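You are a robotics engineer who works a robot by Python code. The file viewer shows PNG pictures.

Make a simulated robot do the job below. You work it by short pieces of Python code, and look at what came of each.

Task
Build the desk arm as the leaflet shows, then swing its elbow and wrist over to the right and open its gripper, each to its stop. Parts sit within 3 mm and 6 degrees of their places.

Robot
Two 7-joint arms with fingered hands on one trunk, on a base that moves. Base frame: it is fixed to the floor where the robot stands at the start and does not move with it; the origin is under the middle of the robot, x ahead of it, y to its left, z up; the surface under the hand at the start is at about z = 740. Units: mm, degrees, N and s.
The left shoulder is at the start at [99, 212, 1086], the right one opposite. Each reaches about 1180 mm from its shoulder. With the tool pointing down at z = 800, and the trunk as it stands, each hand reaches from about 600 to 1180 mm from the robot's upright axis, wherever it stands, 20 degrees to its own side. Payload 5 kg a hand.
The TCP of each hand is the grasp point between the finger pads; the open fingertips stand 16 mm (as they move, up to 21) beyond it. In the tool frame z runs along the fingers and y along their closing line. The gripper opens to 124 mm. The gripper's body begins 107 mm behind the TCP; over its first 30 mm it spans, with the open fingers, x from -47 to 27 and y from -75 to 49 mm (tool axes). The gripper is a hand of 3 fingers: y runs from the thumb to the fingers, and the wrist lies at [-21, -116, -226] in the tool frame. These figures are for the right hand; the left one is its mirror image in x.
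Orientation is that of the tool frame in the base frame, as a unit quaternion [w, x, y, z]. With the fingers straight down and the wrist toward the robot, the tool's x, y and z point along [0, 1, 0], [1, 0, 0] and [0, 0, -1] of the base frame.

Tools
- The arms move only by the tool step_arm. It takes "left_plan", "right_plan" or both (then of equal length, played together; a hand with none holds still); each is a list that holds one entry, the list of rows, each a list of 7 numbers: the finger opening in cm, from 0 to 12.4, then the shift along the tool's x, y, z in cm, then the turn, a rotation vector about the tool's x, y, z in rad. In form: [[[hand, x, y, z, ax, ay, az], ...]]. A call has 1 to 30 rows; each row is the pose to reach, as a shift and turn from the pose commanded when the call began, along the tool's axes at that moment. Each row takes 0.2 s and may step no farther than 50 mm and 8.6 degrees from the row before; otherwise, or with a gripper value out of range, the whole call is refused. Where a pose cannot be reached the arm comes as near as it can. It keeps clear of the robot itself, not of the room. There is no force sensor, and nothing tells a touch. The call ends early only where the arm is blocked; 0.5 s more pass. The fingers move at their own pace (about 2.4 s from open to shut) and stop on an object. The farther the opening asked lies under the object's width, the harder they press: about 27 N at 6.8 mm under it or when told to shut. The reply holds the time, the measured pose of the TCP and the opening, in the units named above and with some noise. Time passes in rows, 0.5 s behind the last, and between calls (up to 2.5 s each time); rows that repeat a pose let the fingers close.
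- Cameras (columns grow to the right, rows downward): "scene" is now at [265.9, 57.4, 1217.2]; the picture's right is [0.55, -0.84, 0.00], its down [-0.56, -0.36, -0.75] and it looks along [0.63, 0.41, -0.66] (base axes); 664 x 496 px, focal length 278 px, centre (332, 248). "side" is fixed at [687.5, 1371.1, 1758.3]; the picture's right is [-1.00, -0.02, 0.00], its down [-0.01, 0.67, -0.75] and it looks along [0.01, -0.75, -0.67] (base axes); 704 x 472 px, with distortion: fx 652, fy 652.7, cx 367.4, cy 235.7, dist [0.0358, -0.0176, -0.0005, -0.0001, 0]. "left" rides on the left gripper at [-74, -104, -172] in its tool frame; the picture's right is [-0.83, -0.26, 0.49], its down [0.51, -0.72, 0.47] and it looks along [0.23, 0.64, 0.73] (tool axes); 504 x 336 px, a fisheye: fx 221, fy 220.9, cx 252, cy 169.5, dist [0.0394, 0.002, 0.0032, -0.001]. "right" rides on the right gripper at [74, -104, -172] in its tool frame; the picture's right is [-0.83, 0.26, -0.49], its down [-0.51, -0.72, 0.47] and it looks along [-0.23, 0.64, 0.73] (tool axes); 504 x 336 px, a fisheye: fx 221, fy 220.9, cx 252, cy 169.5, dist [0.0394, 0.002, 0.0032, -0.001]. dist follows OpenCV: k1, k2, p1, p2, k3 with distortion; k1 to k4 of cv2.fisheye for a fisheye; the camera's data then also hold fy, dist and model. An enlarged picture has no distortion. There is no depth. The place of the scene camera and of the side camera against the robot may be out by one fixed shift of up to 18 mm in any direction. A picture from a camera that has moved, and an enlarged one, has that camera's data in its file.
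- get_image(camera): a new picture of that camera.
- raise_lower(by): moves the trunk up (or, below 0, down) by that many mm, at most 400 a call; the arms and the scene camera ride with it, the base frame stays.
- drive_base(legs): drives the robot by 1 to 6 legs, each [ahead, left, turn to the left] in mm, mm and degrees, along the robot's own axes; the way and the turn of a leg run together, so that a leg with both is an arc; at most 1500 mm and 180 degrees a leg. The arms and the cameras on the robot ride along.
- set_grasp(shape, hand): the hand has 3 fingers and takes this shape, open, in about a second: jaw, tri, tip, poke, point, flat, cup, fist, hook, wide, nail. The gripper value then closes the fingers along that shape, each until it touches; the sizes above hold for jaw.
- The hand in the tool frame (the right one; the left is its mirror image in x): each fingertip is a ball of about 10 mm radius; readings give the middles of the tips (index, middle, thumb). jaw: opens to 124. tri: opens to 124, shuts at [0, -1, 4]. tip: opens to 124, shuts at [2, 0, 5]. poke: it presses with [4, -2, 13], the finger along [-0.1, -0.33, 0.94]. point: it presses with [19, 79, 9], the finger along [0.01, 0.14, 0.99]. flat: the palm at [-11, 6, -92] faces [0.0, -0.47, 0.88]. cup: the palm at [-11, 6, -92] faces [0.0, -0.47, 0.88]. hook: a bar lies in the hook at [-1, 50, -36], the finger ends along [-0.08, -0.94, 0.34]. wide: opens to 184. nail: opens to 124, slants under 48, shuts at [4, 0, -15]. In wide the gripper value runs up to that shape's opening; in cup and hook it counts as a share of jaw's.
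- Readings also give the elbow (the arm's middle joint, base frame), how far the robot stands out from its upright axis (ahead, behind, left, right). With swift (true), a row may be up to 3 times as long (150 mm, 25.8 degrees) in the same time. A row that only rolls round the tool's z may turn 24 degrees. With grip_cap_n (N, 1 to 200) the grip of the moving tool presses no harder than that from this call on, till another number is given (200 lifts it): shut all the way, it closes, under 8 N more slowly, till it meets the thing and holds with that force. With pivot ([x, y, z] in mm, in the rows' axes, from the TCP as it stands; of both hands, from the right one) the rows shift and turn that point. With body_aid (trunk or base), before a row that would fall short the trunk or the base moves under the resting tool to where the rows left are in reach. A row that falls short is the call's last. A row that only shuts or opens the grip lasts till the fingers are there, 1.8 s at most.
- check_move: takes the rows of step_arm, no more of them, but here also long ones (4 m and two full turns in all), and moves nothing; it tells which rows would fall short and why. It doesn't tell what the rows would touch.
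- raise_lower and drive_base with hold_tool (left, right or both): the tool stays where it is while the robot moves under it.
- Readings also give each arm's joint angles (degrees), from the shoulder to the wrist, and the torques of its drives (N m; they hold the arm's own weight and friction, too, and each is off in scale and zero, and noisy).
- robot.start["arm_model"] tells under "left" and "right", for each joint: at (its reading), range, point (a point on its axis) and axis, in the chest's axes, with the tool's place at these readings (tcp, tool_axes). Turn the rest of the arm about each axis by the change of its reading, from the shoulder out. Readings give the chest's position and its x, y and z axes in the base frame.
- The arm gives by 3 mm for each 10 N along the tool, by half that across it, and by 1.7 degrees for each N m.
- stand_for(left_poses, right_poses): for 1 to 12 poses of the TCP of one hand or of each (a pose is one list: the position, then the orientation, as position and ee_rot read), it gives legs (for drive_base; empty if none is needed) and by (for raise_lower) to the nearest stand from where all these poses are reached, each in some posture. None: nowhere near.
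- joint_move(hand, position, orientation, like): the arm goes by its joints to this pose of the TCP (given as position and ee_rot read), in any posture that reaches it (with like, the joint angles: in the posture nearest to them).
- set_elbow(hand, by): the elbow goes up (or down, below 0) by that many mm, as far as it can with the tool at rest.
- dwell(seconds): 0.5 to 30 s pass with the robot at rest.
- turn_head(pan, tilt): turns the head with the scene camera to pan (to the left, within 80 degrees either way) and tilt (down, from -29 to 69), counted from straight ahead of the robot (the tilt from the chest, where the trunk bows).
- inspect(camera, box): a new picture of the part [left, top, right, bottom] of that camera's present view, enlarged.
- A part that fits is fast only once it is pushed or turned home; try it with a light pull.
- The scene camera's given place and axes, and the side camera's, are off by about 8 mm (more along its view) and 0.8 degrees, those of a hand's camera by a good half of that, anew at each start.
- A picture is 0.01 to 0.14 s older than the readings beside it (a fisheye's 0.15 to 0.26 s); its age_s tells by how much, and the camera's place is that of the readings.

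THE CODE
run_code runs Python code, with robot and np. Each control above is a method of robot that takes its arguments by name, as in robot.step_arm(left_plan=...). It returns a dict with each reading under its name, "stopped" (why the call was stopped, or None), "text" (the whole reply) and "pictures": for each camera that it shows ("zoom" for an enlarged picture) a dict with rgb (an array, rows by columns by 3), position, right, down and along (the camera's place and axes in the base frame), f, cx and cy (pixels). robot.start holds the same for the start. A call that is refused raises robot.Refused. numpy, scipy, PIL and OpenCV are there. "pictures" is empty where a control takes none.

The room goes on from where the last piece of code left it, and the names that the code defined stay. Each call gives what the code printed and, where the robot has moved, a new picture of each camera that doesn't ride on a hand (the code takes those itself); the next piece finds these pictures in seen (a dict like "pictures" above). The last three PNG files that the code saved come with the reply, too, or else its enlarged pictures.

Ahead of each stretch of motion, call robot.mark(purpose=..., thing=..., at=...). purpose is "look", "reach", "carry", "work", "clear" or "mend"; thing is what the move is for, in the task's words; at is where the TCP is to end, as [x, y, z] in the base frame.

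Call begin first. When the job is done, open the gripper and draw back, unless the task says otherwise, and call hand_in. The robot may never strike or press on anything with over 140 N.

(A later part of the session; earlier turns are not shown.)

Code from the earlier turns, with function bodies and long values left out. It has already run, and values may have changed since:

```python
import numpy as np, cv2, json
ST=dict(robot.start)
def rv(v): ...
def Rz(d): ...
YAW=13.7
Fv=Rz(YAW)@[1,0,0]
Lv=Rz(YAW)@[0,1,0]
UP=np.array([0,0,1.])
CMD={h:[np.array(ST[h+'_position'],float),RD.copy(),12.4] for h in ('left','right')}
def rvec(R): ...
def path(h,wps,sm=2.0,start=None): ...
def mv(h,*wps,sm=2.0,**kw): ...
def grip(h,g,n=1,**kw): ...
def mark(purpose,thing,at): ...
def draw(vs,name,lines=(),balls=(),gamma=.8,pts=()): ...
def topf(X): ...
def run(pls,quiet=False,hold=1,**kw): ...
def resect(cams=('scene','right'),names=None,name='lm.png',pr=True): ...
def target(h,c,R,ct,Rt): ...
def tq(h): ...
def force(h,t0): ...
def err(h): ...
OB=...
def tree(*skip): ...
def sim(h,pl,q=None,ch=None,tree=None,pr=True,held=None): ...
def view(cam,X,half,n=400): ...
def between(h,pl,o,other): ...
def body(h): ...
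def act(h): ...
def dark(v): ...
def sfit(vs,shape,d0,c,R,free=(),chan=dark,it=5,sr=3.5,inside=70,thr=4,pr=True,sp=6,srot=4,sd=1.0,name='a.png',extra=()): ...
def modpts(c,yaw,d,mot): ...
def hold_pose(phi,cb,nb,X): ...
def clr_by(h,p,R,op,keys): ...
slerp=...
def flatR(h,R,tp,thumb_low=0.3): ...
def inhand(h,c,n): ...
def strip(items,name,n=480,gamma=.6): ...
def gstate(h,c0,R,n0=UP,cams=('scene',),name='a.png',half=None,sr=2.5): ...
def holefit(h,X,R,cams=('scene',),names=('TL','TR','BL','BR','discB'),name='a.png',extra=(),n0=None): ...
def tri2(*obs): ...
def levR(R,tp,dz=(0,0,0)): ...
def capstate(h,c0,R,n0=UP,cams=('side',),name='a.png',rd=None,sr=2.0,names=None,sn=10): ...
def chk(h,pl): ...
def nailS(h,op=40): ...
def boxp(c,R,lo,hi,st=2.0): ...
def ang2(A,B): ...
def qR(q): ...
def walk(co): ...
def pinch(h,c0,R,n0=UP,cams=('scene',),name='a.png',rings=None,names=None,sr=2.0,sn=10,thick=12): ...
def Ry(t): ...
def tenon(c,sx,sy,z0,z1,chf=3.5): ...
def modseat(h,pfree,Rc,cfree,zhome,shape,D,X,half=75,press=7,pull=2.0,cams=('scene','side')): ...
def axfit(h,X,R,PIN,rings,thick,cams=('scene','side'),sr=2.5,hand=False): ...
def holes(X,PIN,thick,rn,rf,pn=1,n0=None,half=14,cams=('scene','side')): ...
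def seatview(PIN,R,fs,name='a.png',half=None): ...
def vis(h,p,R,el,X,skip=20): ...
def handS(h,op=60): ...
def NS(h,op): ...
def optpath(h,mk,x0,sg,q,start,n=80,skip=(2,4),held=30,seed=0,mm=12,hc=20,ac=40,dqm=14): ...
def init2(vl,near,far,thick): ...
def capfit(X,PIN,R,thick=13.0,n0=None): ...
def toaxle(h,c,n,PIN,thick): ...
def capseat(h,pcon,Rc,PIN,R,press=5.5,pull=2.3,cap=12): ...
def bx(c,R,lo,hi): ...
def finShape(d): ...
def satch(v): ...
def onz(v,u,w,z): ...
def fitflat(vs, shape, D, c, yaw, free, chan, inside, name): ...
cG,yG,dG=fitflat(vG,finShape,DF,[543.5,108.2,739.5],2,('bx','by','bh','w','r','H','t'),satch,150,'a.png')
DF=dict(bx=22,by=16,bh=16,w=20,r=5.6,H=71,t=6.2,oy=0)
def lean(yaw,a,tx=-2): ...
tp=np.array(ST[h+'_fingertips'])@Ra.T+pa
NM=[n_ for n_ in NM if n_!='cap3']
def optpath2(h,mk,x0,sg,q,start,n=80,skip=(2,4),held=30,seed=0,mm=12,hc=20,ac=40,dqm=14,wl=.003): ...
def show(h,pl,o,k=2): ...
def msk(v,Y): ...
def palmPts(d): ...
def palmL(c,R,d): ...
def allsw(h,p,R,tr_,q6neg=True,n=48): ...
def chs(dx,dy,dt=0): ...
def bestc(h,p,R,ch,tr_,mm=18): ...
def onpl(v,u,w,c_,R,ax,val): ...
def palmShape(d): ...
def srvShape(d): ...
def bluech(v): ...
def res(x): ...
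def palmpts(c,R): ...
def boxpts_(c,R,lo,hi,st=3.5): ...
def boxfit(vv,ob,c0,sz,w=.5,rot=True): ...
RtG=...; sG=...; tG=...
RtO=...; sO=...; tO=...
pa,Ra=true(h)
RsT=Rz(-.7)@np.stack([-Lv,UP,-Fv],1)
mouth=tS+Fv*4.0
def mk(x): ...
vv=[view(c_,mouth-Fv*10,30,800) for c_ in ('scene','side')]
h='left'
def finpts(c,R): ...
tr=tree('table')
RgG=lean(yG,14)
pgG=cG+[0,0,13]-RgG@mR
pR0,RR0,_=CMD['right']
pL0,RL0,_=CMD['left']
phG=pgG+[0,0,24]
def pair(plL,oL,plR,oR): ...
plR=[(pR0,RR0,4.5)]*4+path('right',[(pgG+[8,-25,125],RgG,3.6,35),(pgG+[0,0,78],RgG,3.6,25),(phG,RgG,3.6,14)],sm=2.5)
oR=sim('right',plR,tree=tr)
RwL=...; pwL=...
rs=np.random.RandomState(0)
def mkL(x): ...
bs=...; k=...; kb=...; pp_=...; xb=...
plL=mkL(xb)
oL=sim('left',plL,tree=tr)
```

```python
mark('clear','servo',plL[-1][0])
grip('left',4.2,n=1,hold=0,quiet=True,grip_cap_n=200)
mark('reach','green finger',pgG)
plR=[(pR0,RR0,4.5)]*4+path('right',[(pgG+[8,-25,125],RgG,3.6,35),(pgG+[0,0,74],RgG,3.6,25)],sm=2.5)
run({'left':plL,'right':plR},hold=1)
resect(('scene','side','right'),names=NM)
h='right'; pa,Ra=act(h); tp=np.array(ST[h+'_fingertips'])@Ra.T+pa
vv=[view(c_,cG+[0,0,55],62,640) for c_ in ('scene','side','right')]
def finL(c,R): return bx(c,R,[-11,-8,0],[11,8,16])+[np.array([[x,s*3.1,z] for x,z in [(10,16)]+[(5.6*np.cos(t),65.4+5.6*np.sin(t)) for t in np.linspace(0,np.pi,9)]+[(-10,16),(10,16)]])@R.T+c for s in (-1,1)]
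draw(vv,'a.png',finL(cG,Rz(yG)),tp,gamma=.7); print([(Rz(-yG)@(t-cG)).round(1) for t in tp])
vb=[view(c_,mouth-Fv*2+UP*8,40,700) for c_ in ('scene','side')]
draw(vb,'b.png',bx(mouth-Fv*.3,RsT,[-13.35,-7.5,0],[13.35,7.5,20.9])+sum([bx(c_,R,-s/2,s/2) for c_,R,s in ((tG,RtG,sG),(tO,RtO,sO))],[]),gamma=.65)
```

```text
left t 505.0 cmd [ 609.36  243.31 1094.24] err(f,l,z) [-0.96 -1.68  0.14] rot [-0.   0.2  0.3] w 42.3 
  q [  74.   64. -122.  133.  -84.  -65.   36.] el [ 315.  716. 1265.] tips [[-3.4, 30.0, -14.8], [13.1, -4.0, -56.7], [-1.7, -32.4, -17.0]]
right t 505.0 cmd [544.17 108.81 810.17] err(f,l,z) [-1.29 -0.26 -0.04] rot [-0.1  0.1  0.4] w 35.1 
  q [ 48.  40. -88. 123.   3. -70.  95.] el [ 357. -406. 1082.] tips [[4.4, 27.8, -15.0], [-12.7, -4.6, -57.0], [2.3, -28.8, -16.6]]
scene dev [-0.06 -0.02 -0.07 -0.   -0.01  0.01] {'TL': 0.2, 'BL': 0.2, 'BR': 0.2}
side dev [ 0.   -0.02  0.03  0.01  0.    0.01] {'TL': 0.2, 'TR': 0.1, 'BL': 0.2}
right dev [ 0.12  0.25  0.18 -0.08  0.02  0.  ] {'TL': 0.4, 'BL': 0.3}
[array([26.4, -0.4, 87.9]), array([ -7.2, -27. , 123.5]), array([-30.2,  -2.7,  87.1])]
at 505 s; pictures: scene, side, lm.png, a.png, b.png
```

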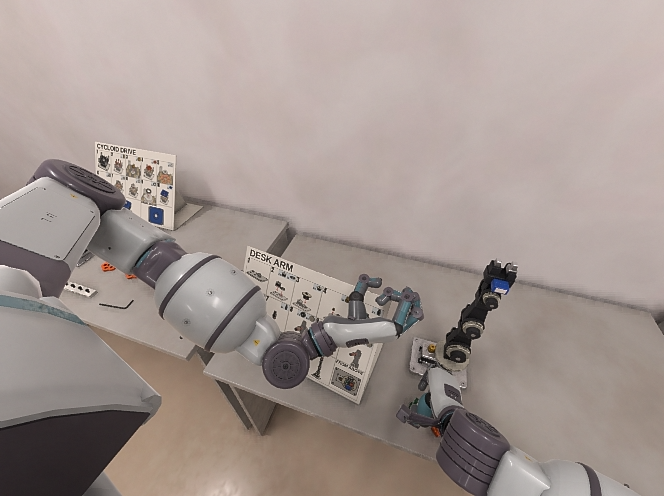

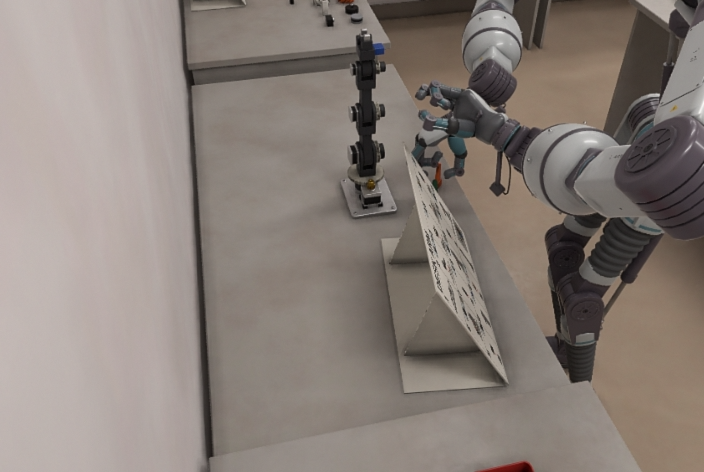

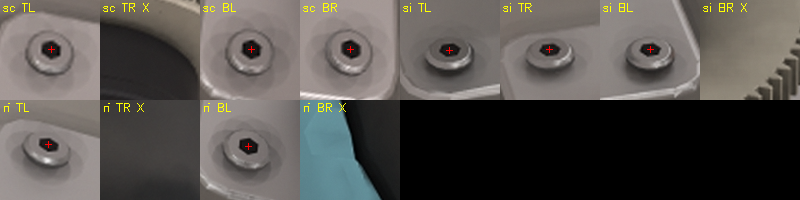

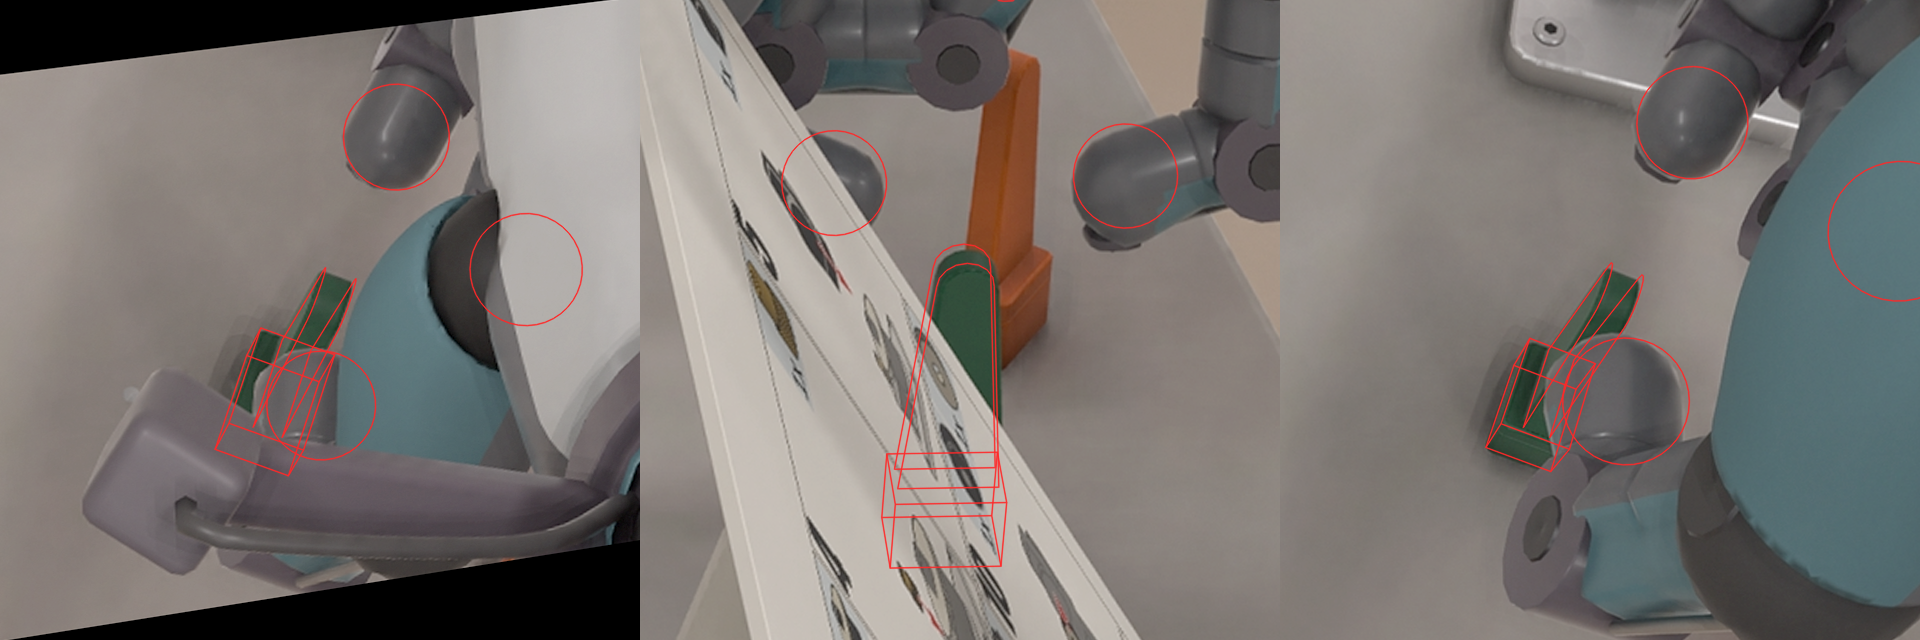

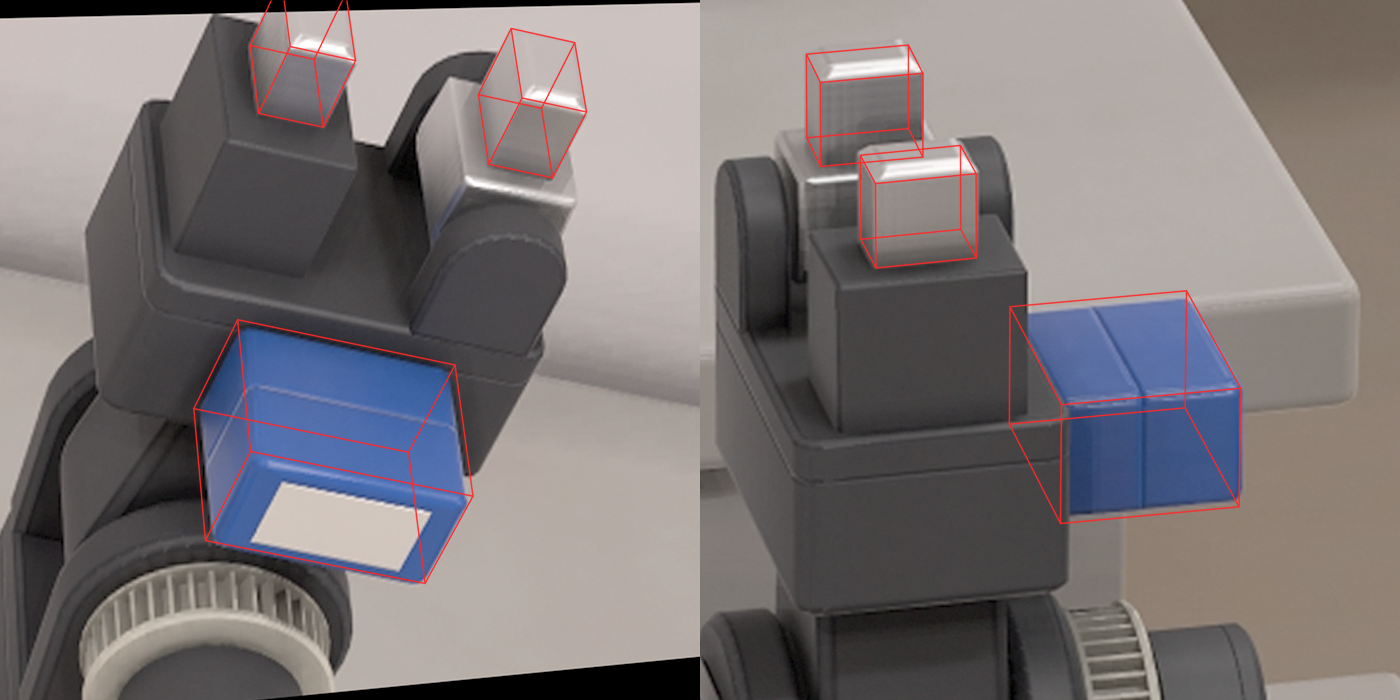

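```python
h='right'; pg=CMD[h][0]+Rz(yG)@np.array([1.9,1.1,-74.5]); t0=tq(h)
o=sim(h,path(h,[(pg,RgG,3.6,14)]),tree=tree('table','green'))
mv(h,(pg+[0,0,60],RgG,3.6,10),(pg+[0,0,14],RgG,3.6,14),(pg,RgG,3.6,6),sm=1,quiet=True,hold=1); print(err(h),force(h,t0))
resect(('right',),names=NM,pr=False); pa,Ra=act(h); tp=np.array(ST[h+'_fingertips'])@Ra.T+pa
vv=[view(c_,cG+[0,0,25],45,640) for c_ in ('scene','right')]
draw(vv,'a.png',finL(cG,Rz(yG)),tp,gamma=.7); print([(Rz(-yG)@(t-cG)).round(1) for t in tp])
```

```text
right 8 rows; end q [ 44.  38. -90. 115.  -3. -63.  97.] elbow [ 342. -390. 1058.] maxerr 0.2 margin 21 hand 22 arm 116 dq 2
[-0.32  0.27 -0.46] [-1.13 -0.36 -0.2 ]
[array([30.3,  0.8, 13. ]), array([ -3.4, -25.7,  48.5]), array([-26.3,  -1.4,  12.1])]
at 507 s; pictures: scene, side, lm.png, a.png
```

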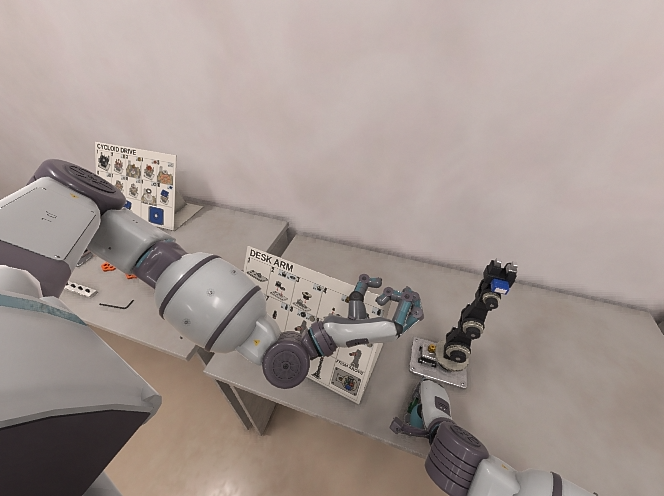

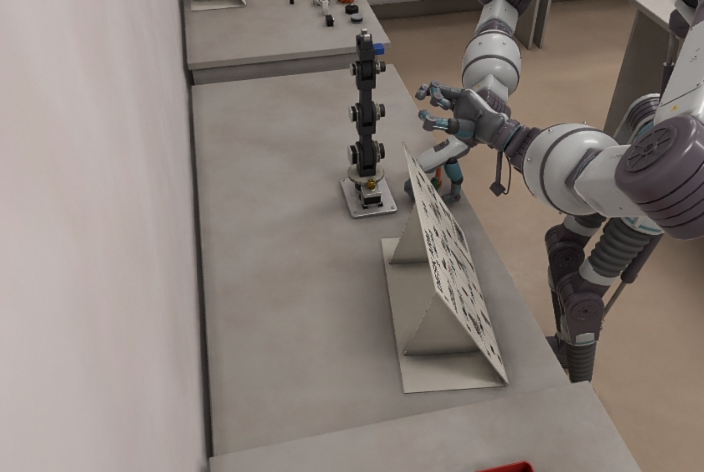

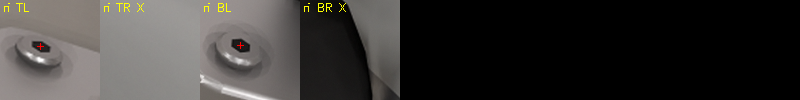

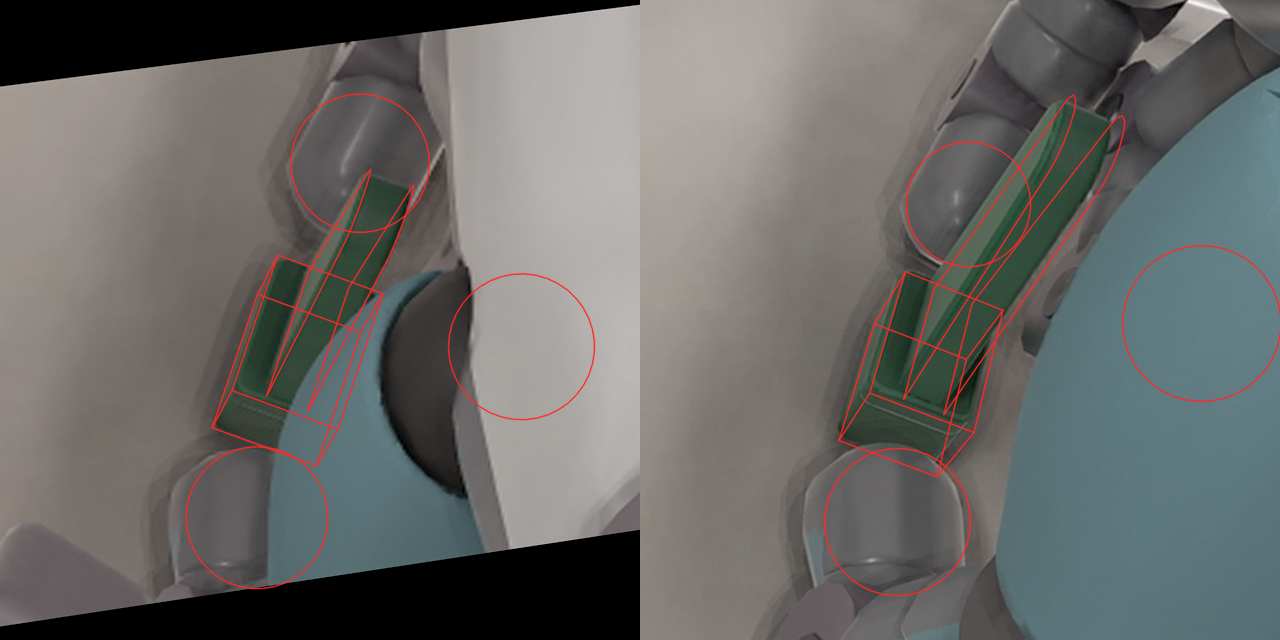

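```python
h='right'
grip(h,0,n=4,grip_cap_n=7,hold=0)
mark('carry','green finger',tG)
mv(h,(pg+[0,0,4],RgG,0,4),(pg+[0,0,26],RgG,0,9),sm=1)
OB.pop('green',None); tr=tree('table')
resect(('right','scene','side'),names=NM,pr=False); pa,Ra=act(h); tp=np.array(ST[h+'_fingertips'])@Ra.T+pa
c0=cG+[0,0,26]
vv=[view(c_,c0+[0,0,35],50,640) for c_ in ('scene','side','right')]
def greench(v):
    a=v['rgb'].astype(np.float32); s=(a[...,1]-np.maximum(a[...,0],a[...,2]))/(a[...,1]+5)
    return cv2.GaussianBlur(200-900*np.clip(s+.03,0,.16),(0,0),1.2)
cH,RH,_=sfit(vv,finShape,DF,c0,Rz(yG),chan=greench,inside=150,sr=2.5,thr=3,sp=2,srot=3)
print(Rz(-yG)@(cH-c0),np.degrees(rvec(Rz(-yG)@RH)),[(RH.T@(t-cH)).round(1) for t in tp])
```

```text
right t 509.1 cmd [546.01 110.   735.67] err(f,l,z) [-0.66 -1.15 -0.68] rot [-0.   0.1  0.2] w 15.7 
  q [ 44.  38. -90. 114.  -3. -63.  97.] el [ 342. -392. 1059.] tips [[3.4, 16.3, -13.6], [-13.3, -3.8, -66.7], [3.2, -21.8, -16.9]]
right t 510.4 cmd [546.01 110.   761.67] err(f,l,z) [-0.43 -1.57 -0.06] rot [-0.2  0.   0.3] w 15.6 
  q [ 46.  39. -90. 117.  -1. -65.  96.] el [ 349. -397. 1068.] tips [[3.4, 16.3, -13.6], [-13.3, -3.8, -66.7], [2.3, -21.5, -15.7]]
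sfit [541.65 107.68 763.78] plate [-151.71   56.89  763.78] rot(f,l,z) [ 0.33  0.55 -7.32] inl 113 / 123 {} sd [0.2  0.1  0.19 0.13 0.24 0.59]
[-1.01 -0.54 -1.72] [0.27 0.58 3.74] [array([17.7, -1.5, 10.2]), array([ -6.2, -28.6,  57. ]), array([-20.1,  -0.5,  10.4])]
at 510 s; pictures: scene, side, lm.png, a.png
```

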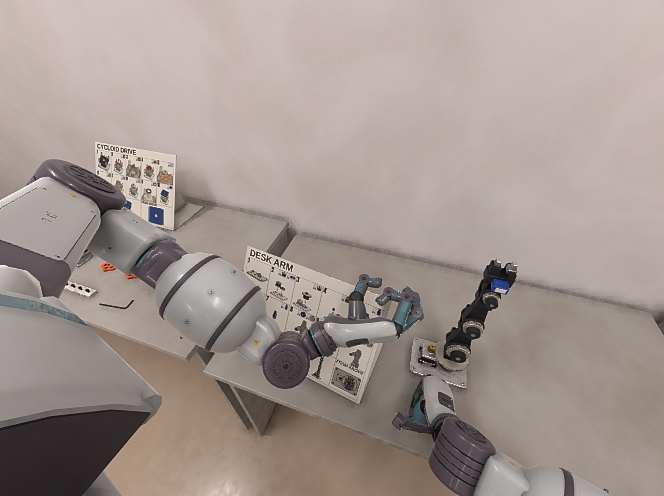

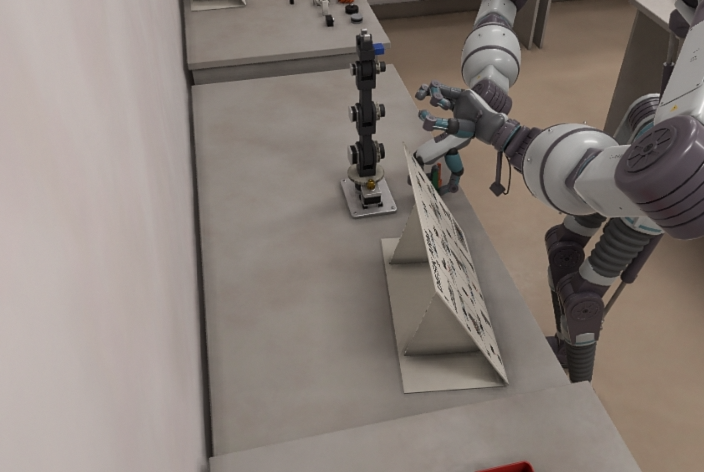

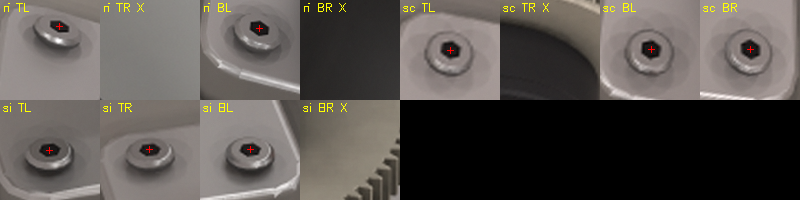

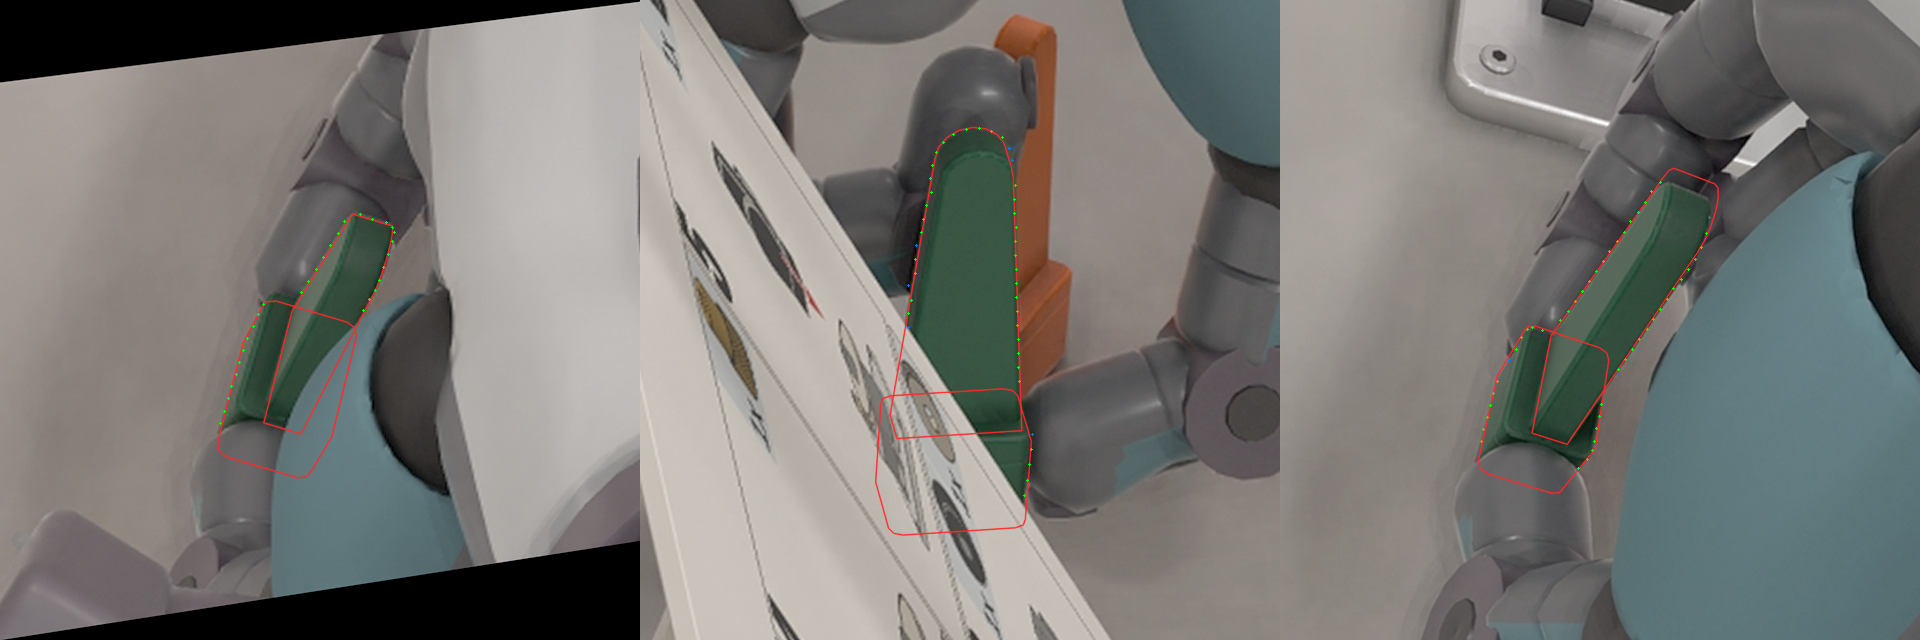

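```python
h='right'; DF['H']=69.7
cH,RH,_=sfit(vv,finShape,DF,c0,RH,chan=greench,inside=150,sr=1.5,thr=3,sp=2,srot=3)
RfT=Rz(YAW-.6); hG=tG-UP*4.8; hO=tO-UP*4.85
pe,Re=target(h,cH,RH,hG+UP*20,RfT); pS,RS,_=CMD[h]
def mk(x):
    return [(pS+[0,0,25],RS,0,22),(x[0:3],slerp(RS,Re,.4),0,45),(x[3:6],Re,0,45),(pe+UP*22,Re,0,28),(pe,Re,0,10)]
pl,x1=optpath2(h,mk,[570,70,1010,615,50,1195],np.array([12,20,20,10,15,8.]),None,CMD[h],n=60,skip=(2,5),seed=2,mm=12,hc=32,ac=60,dqm=12,held=22)
o=sim(h,pl,tree=tr,held=22); show(h,pl,o,2); print(between(h,pl,o,body('left')),vis(h,pe,Re,o[-1][1],hG+UP*20)); chk(h,pl)
```

```text
sfit [541.74 107.73 765.15] plate [-151.61   56.93  765.15] rot(f,l,z) [ 0.4   0.51 -7.43] inl 109 / 119 {} sd [0.22 0.12 0.21 0.14 0.26 0.66]
[577.9, 121.8, 981.7, 606.0, 88.8, 1178.3] m 7 hand 26 arm 141 err 0.3 dq 6 rows 19 len 523 [ 78.  42. -68. 123.  50. -78.  71.]
right 19 rows; end q [ 78.  42. -68. 123.  50. -78.  71.] elbow [ 464. -417. 1261.] maxerr 0.3 margin 7 hand 11 arm 141 dq 6
[546. 110. 766.] [ 0.02  0.24 -0.97] [ 46.  39. -89. 118.  -1. -66.  96.] [ 348. -397. 1068.] 25 27 141 0
[551. 112. 812.] [ 0.02  0.24 -0.97] [ 48.  40. -88. 123.   3. -70.  94.] [ 360. -402. 1084.] 21 48 180 2
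[564. 117. 896.] [ 0.02  0.24 -0.97] [ 54.  41. -85. 129.  12. -75.  91.] [ 389. -406. 1116.] 15 46 172 4
[578. 119. 983.] [ 0.01  0.24 -0.97] [ 61.  41. -81. 134.  22. -80.  88.] [ 419. -407. 1153.] 10 32 171 5
[ 590.  108. 1066.] [ 0.01  0.24 -0.97] [ 68.  42. -75. 136.  33. -83.  85.] [ 438. -416. 1199.] 7 25 200 5
[ 604.   94. 1148.] [ 0.01  0.24 -0.97] [ 75.  43. -69. 137.  46. -85.  82.] [ 452. -426. 1247.] 7 45 247 5
[ 643.   87. 1181.] [ 0.    0.24 -0.97] [ 78.  43. -67. 132.  51. -83.  77.] [ 459. -426. 1268.] 12 39 246 3
[ 693.   85. 1182.] [ 0.    0.24 -0.97] [ 79.  42. -67. 125.  52. -80.  72.] [ 466. -419. 1271.] 19 29 221 3
[ 709.   84. 1171.] [ 0.    0.24 -0.97] [ 78.  42. -67. 123.  51. -78.  71.] [ 466. -417. 1265.] 21 17 204 0
[ 709.   84. 1163.] [ 0.    0.24 -0.97] [ 78.  42. -68. 123.  50. -78.  71.] [ 464. -417. 1261.] 21 10 198 0
27.816437548649063 {'scene': 15, 'side': 49}
every row is in reach
right fingertips at the last pose, as now bent (base frame): [[724.0, 88.0, 1178.0], [708.0, 55.0, 1223.0], [687.0, 79.0, 1178.0]]
at 510 s; pictures: scene, side, a.png
```

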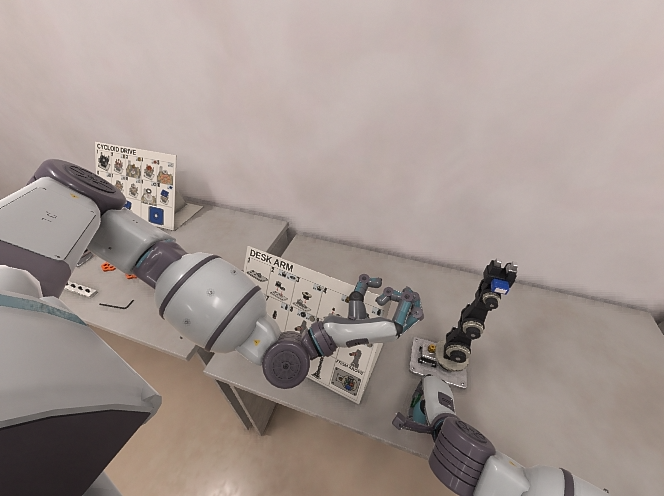

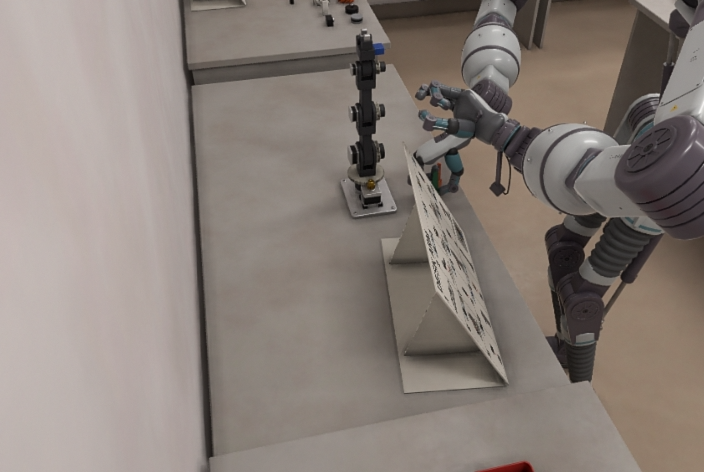

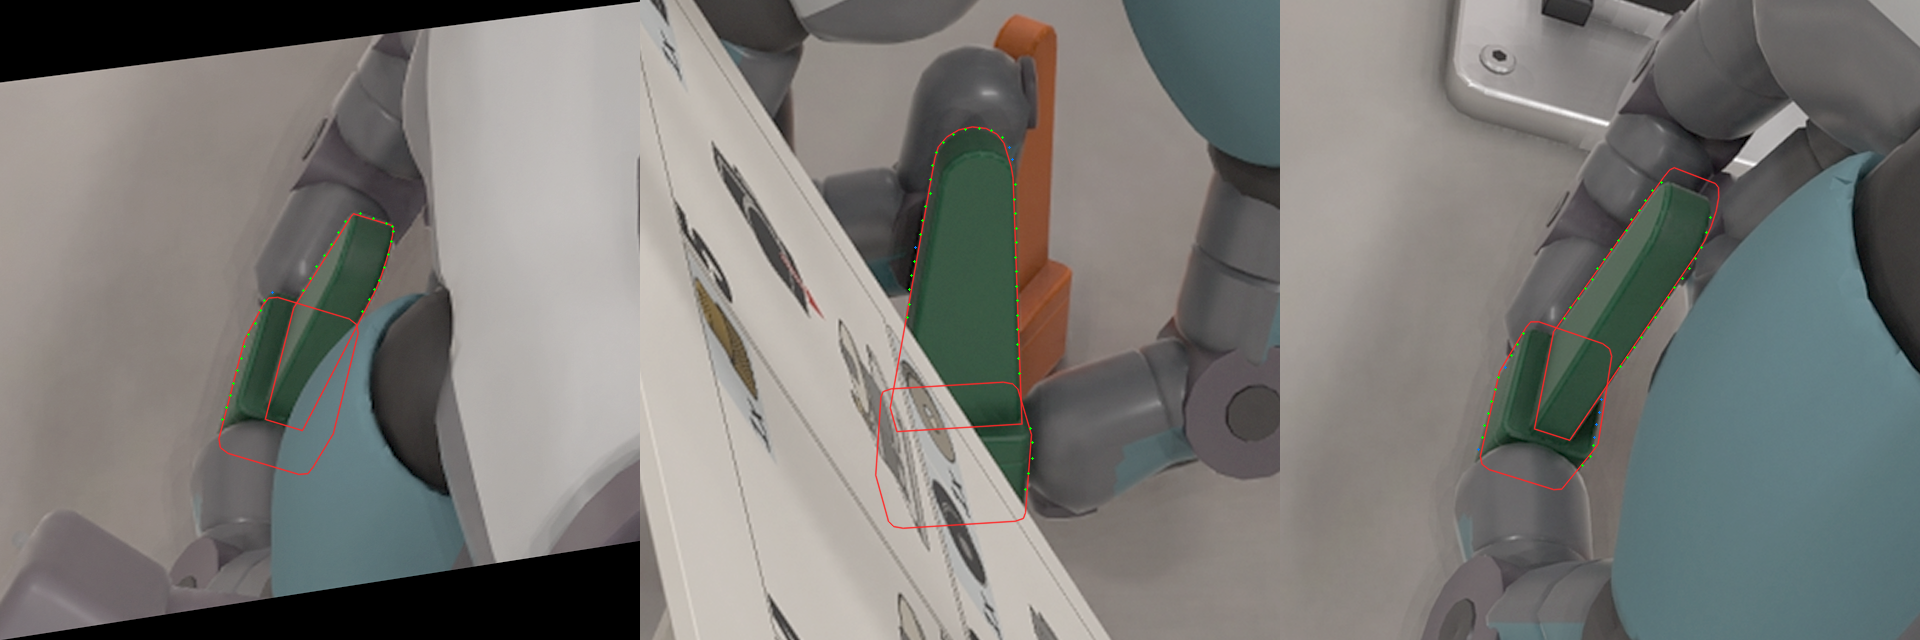

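```python
h='right'; mark('carry','green finger',pe-UP*20)
run({h:pl},hold=1)
resect(('scene','side'),names=NM,pr=False)
vv=[view(c_,hG+UP*36,48,700) for c_ in ('scene','side')]+[view('right',hG+UP*40,48,700)]
cH,RH,_=sfit(vv[:2],finShape,DF,hG+UP*20,RfT,chan=greench,inside=150,sr=3.5,thr=3,sp=3,srot=2)
print(topf(cH)-topf(hG))
draw(vv,'b.png',finL(cH,RH)+sum([bx(c_,R,-s/2,s/2) for c_,R,s in ((tG,RtG,sG),(tO,RtO,sO))],[]),gamma=.65)
```

```text
right t 514.8 cmd [ 709.11   83.8  1162.8 ] err(f,l,z) [-0.13  1.16  0.03] rot [-0.   0.   0.3] w 16.1 
  q [ 78.  42. -68. 122.  50. -78.  71.] el [ 465. -417. 1260.] tips [[5.1, 15.7, -14.5], [-12.6, -3.9, -65.2], [2.3, -21.5, -15.7]]
sfit [ 705.79   83.61 1167.07] plate [   1.77   -6.07 1167.07] rot(f,l,z) [-0.1  -2.25 -0.97] inl 103 / 109 {} sd [0.15 0.13 0.12 0.17 0.25 0.55]
[ 1.29  2.32 20.82]
at 515 s; pictures: scene, side, lm.png, a.png
```

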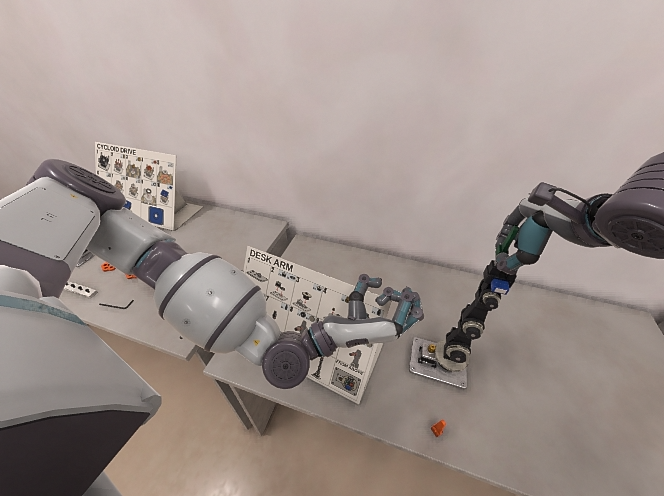

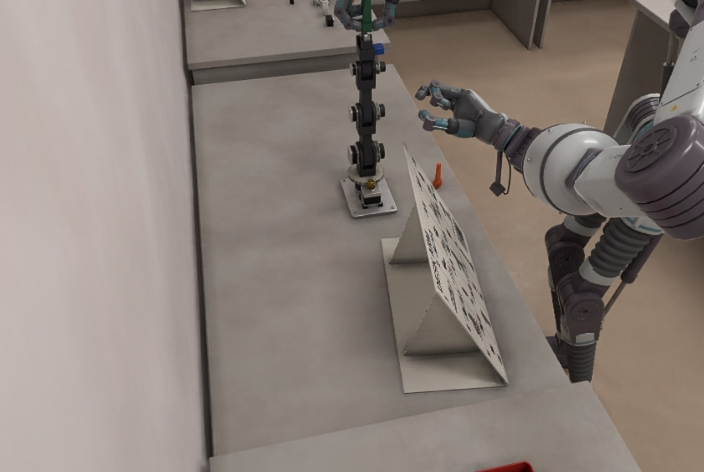

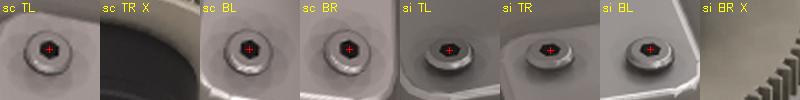

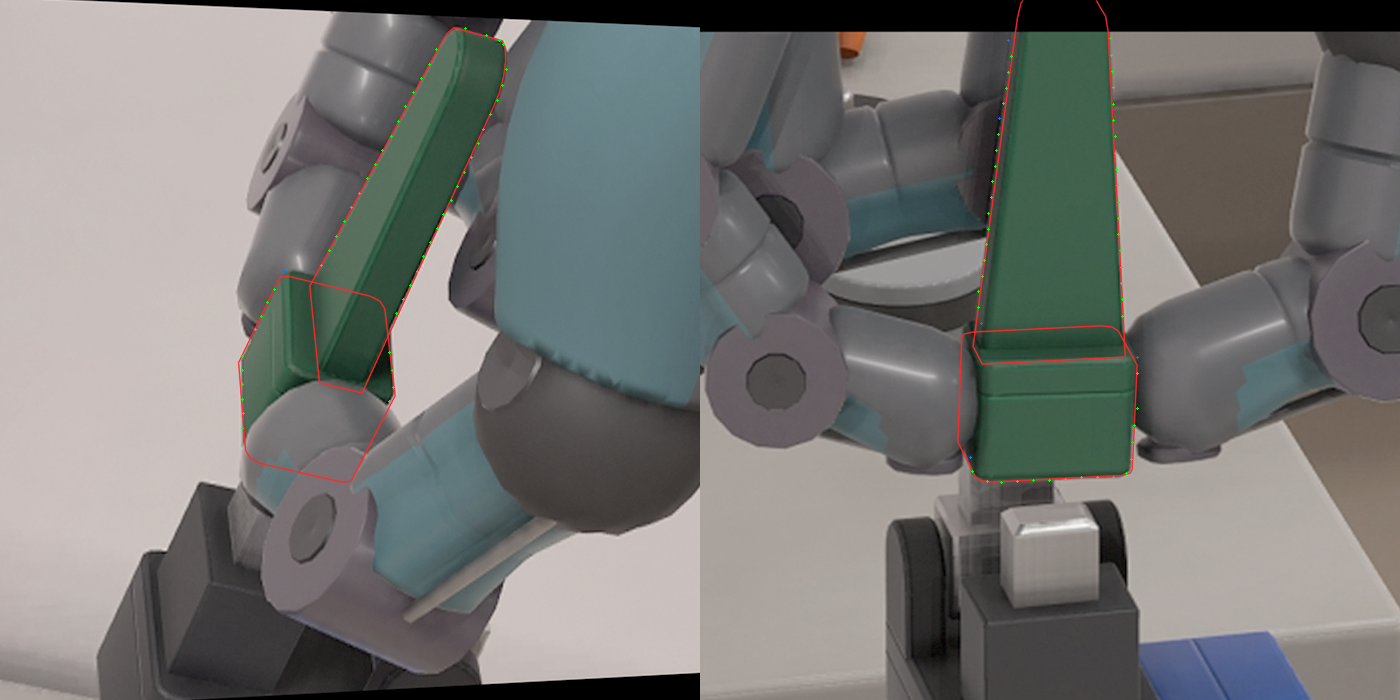

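```python
h='right'; DF['bh']=16.8
Rt=rv(rvec(RfT@RH.T)*.9)@RH
pc,Rc=target(h,cH,RH,hG+UP*16.5,Rt); t0=tq(h)
mv(h,(pc,Rc,0,3,1.5),(pc-UP*11,Rc,0,3.5),sm=1,quiet=True); print(err(h),force(h,t0),ST[h+'_gripper_width'])
vv=[view(c_,hG+UP*24,48,700) for c_ in ('scene','side')]
cH,RH,_=sfit(vv,finShape,DF,hG+UP*5.5,RfT,chan=greench,inside=150,sr=2.5,thr=3,sp=3,srot=2); print(topf(cH)-topf(hG))
```

```text
[-0.21 -0.35 -0.55] [-0.32 -0.89 -0.24] 16.2
sfit [ 705.19   80.66 1151.66] plate [   0.47   -8.79 1151.66] rot(f,l,z) [ 3.21 -0.84 -0.63] inl 110 / 118 {} sd [0.14 0.13 0.12 0.19 0.21 0.54]
[-0.01 -0.41  5.41]
at 517 s; pictures: scene, side, a.png
```

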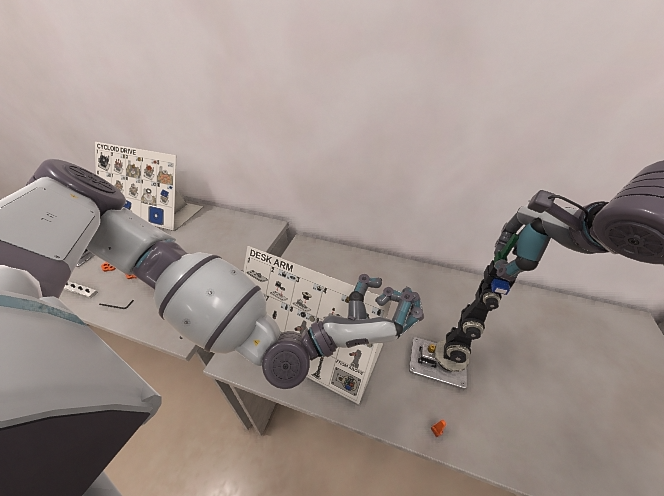

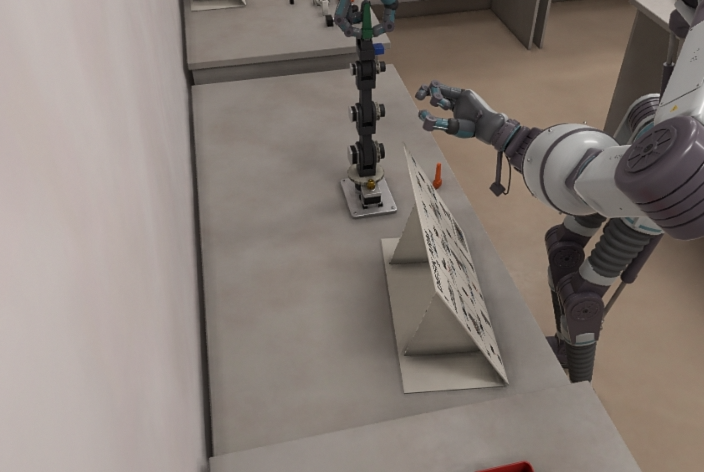

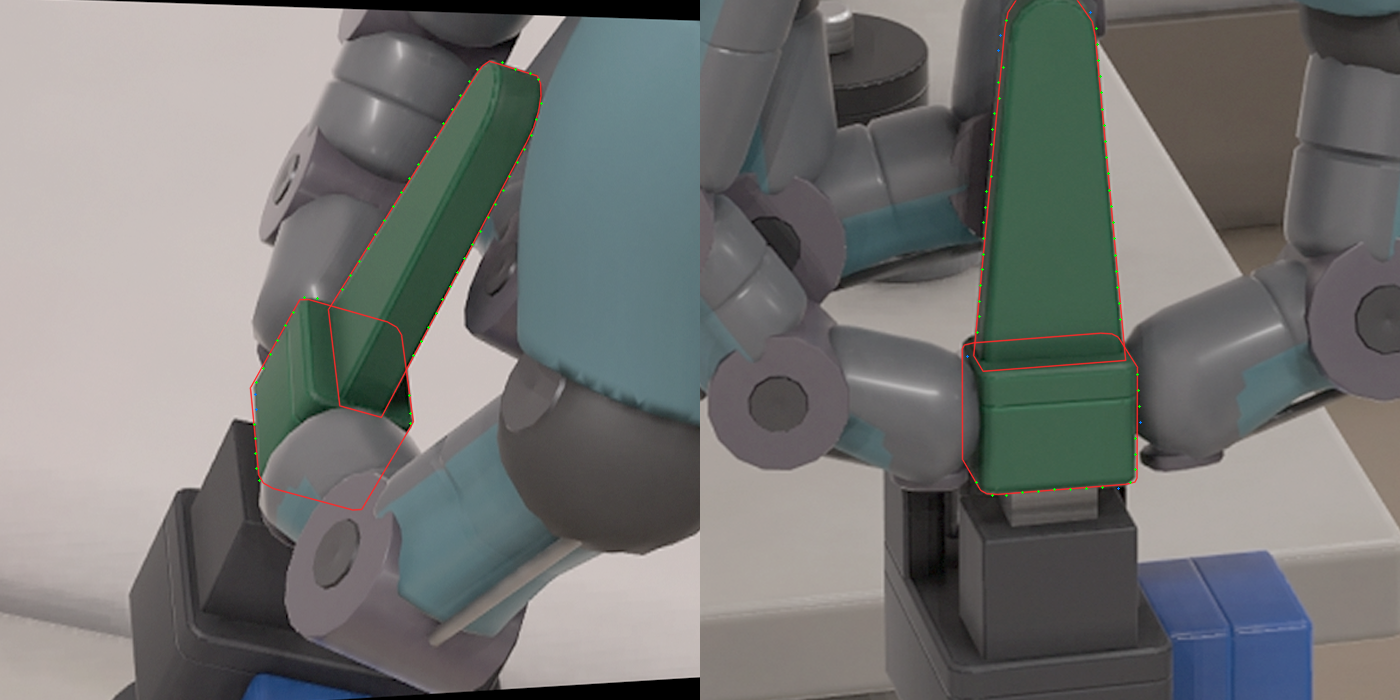

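```python
h='right'; pcon=CMD[h][0]+Lv*.8-UP*5.4; mark('work','green finger',pcon)
mv(h,(pcon+UP*3.5,Rc,0,2),(pcon-UP*5.5,Rc,0,2.5),sm=1,quiet=True,grip_cap_n=15); print('press',err(h),force(h,t0),ST[h+'_gripper_width'])
va=[view(c_,hG+UP*18,48,700) for c_ in ('scene','side')]
c1_,R1_,_=sfit(va,finShape,DF,hG,RfT,chan=greench,inside=150,sr=2.5,thr=3,sp=3,srot=2,name='b.png'); print(topf(c1_)-topf(hG))
mv(h,(pcon+UP*2.2,Rc,0,3),sm=1,quiet=True); print('pull',err(h),force(h,t0),ST[h+'_gripper_width'])
vb=[view(c_,hG+UP*18,48,700) for c_ in ('scene','side')]
c2_,R2_,_=sfit(vb,finShape,DF,hG,RfT,chan=greench,inside=150,sr=2.5,thr=3,sp=3,srot=2); print(topf(c2_)-topf(hG))
```

```text
press [0.41 0.05 3.21] [-1.16 -1.67 -5.96] 15.4
sfit [ 705.38   81.04 1145.88] plate [   0.75   -8.47 1145.88] rot(f,l,z) [0.26 0.61 1.63] inl 111 / 117 {} sd [0.12 0.13 0.15 0.18 0.21 0.54]
[ 0.27 -0.08 -0.37]
pull [ 0.85  0.25 -1.74] [-1.23 -0.36  6.59] 13.5
sfit [ 705.35   81.21 1145.96] plate [   0.76   -8.29 1145.96] rot(f,l,z) [0.23 0.56 1.6 ] inl 112 / 117 {} sd [0.13 0.13 0.14 0.18 0.22 0.54]
[ 0.28  0.09 -0.29]
at 520 s; pictures: scene, side, b.png, a.png
```

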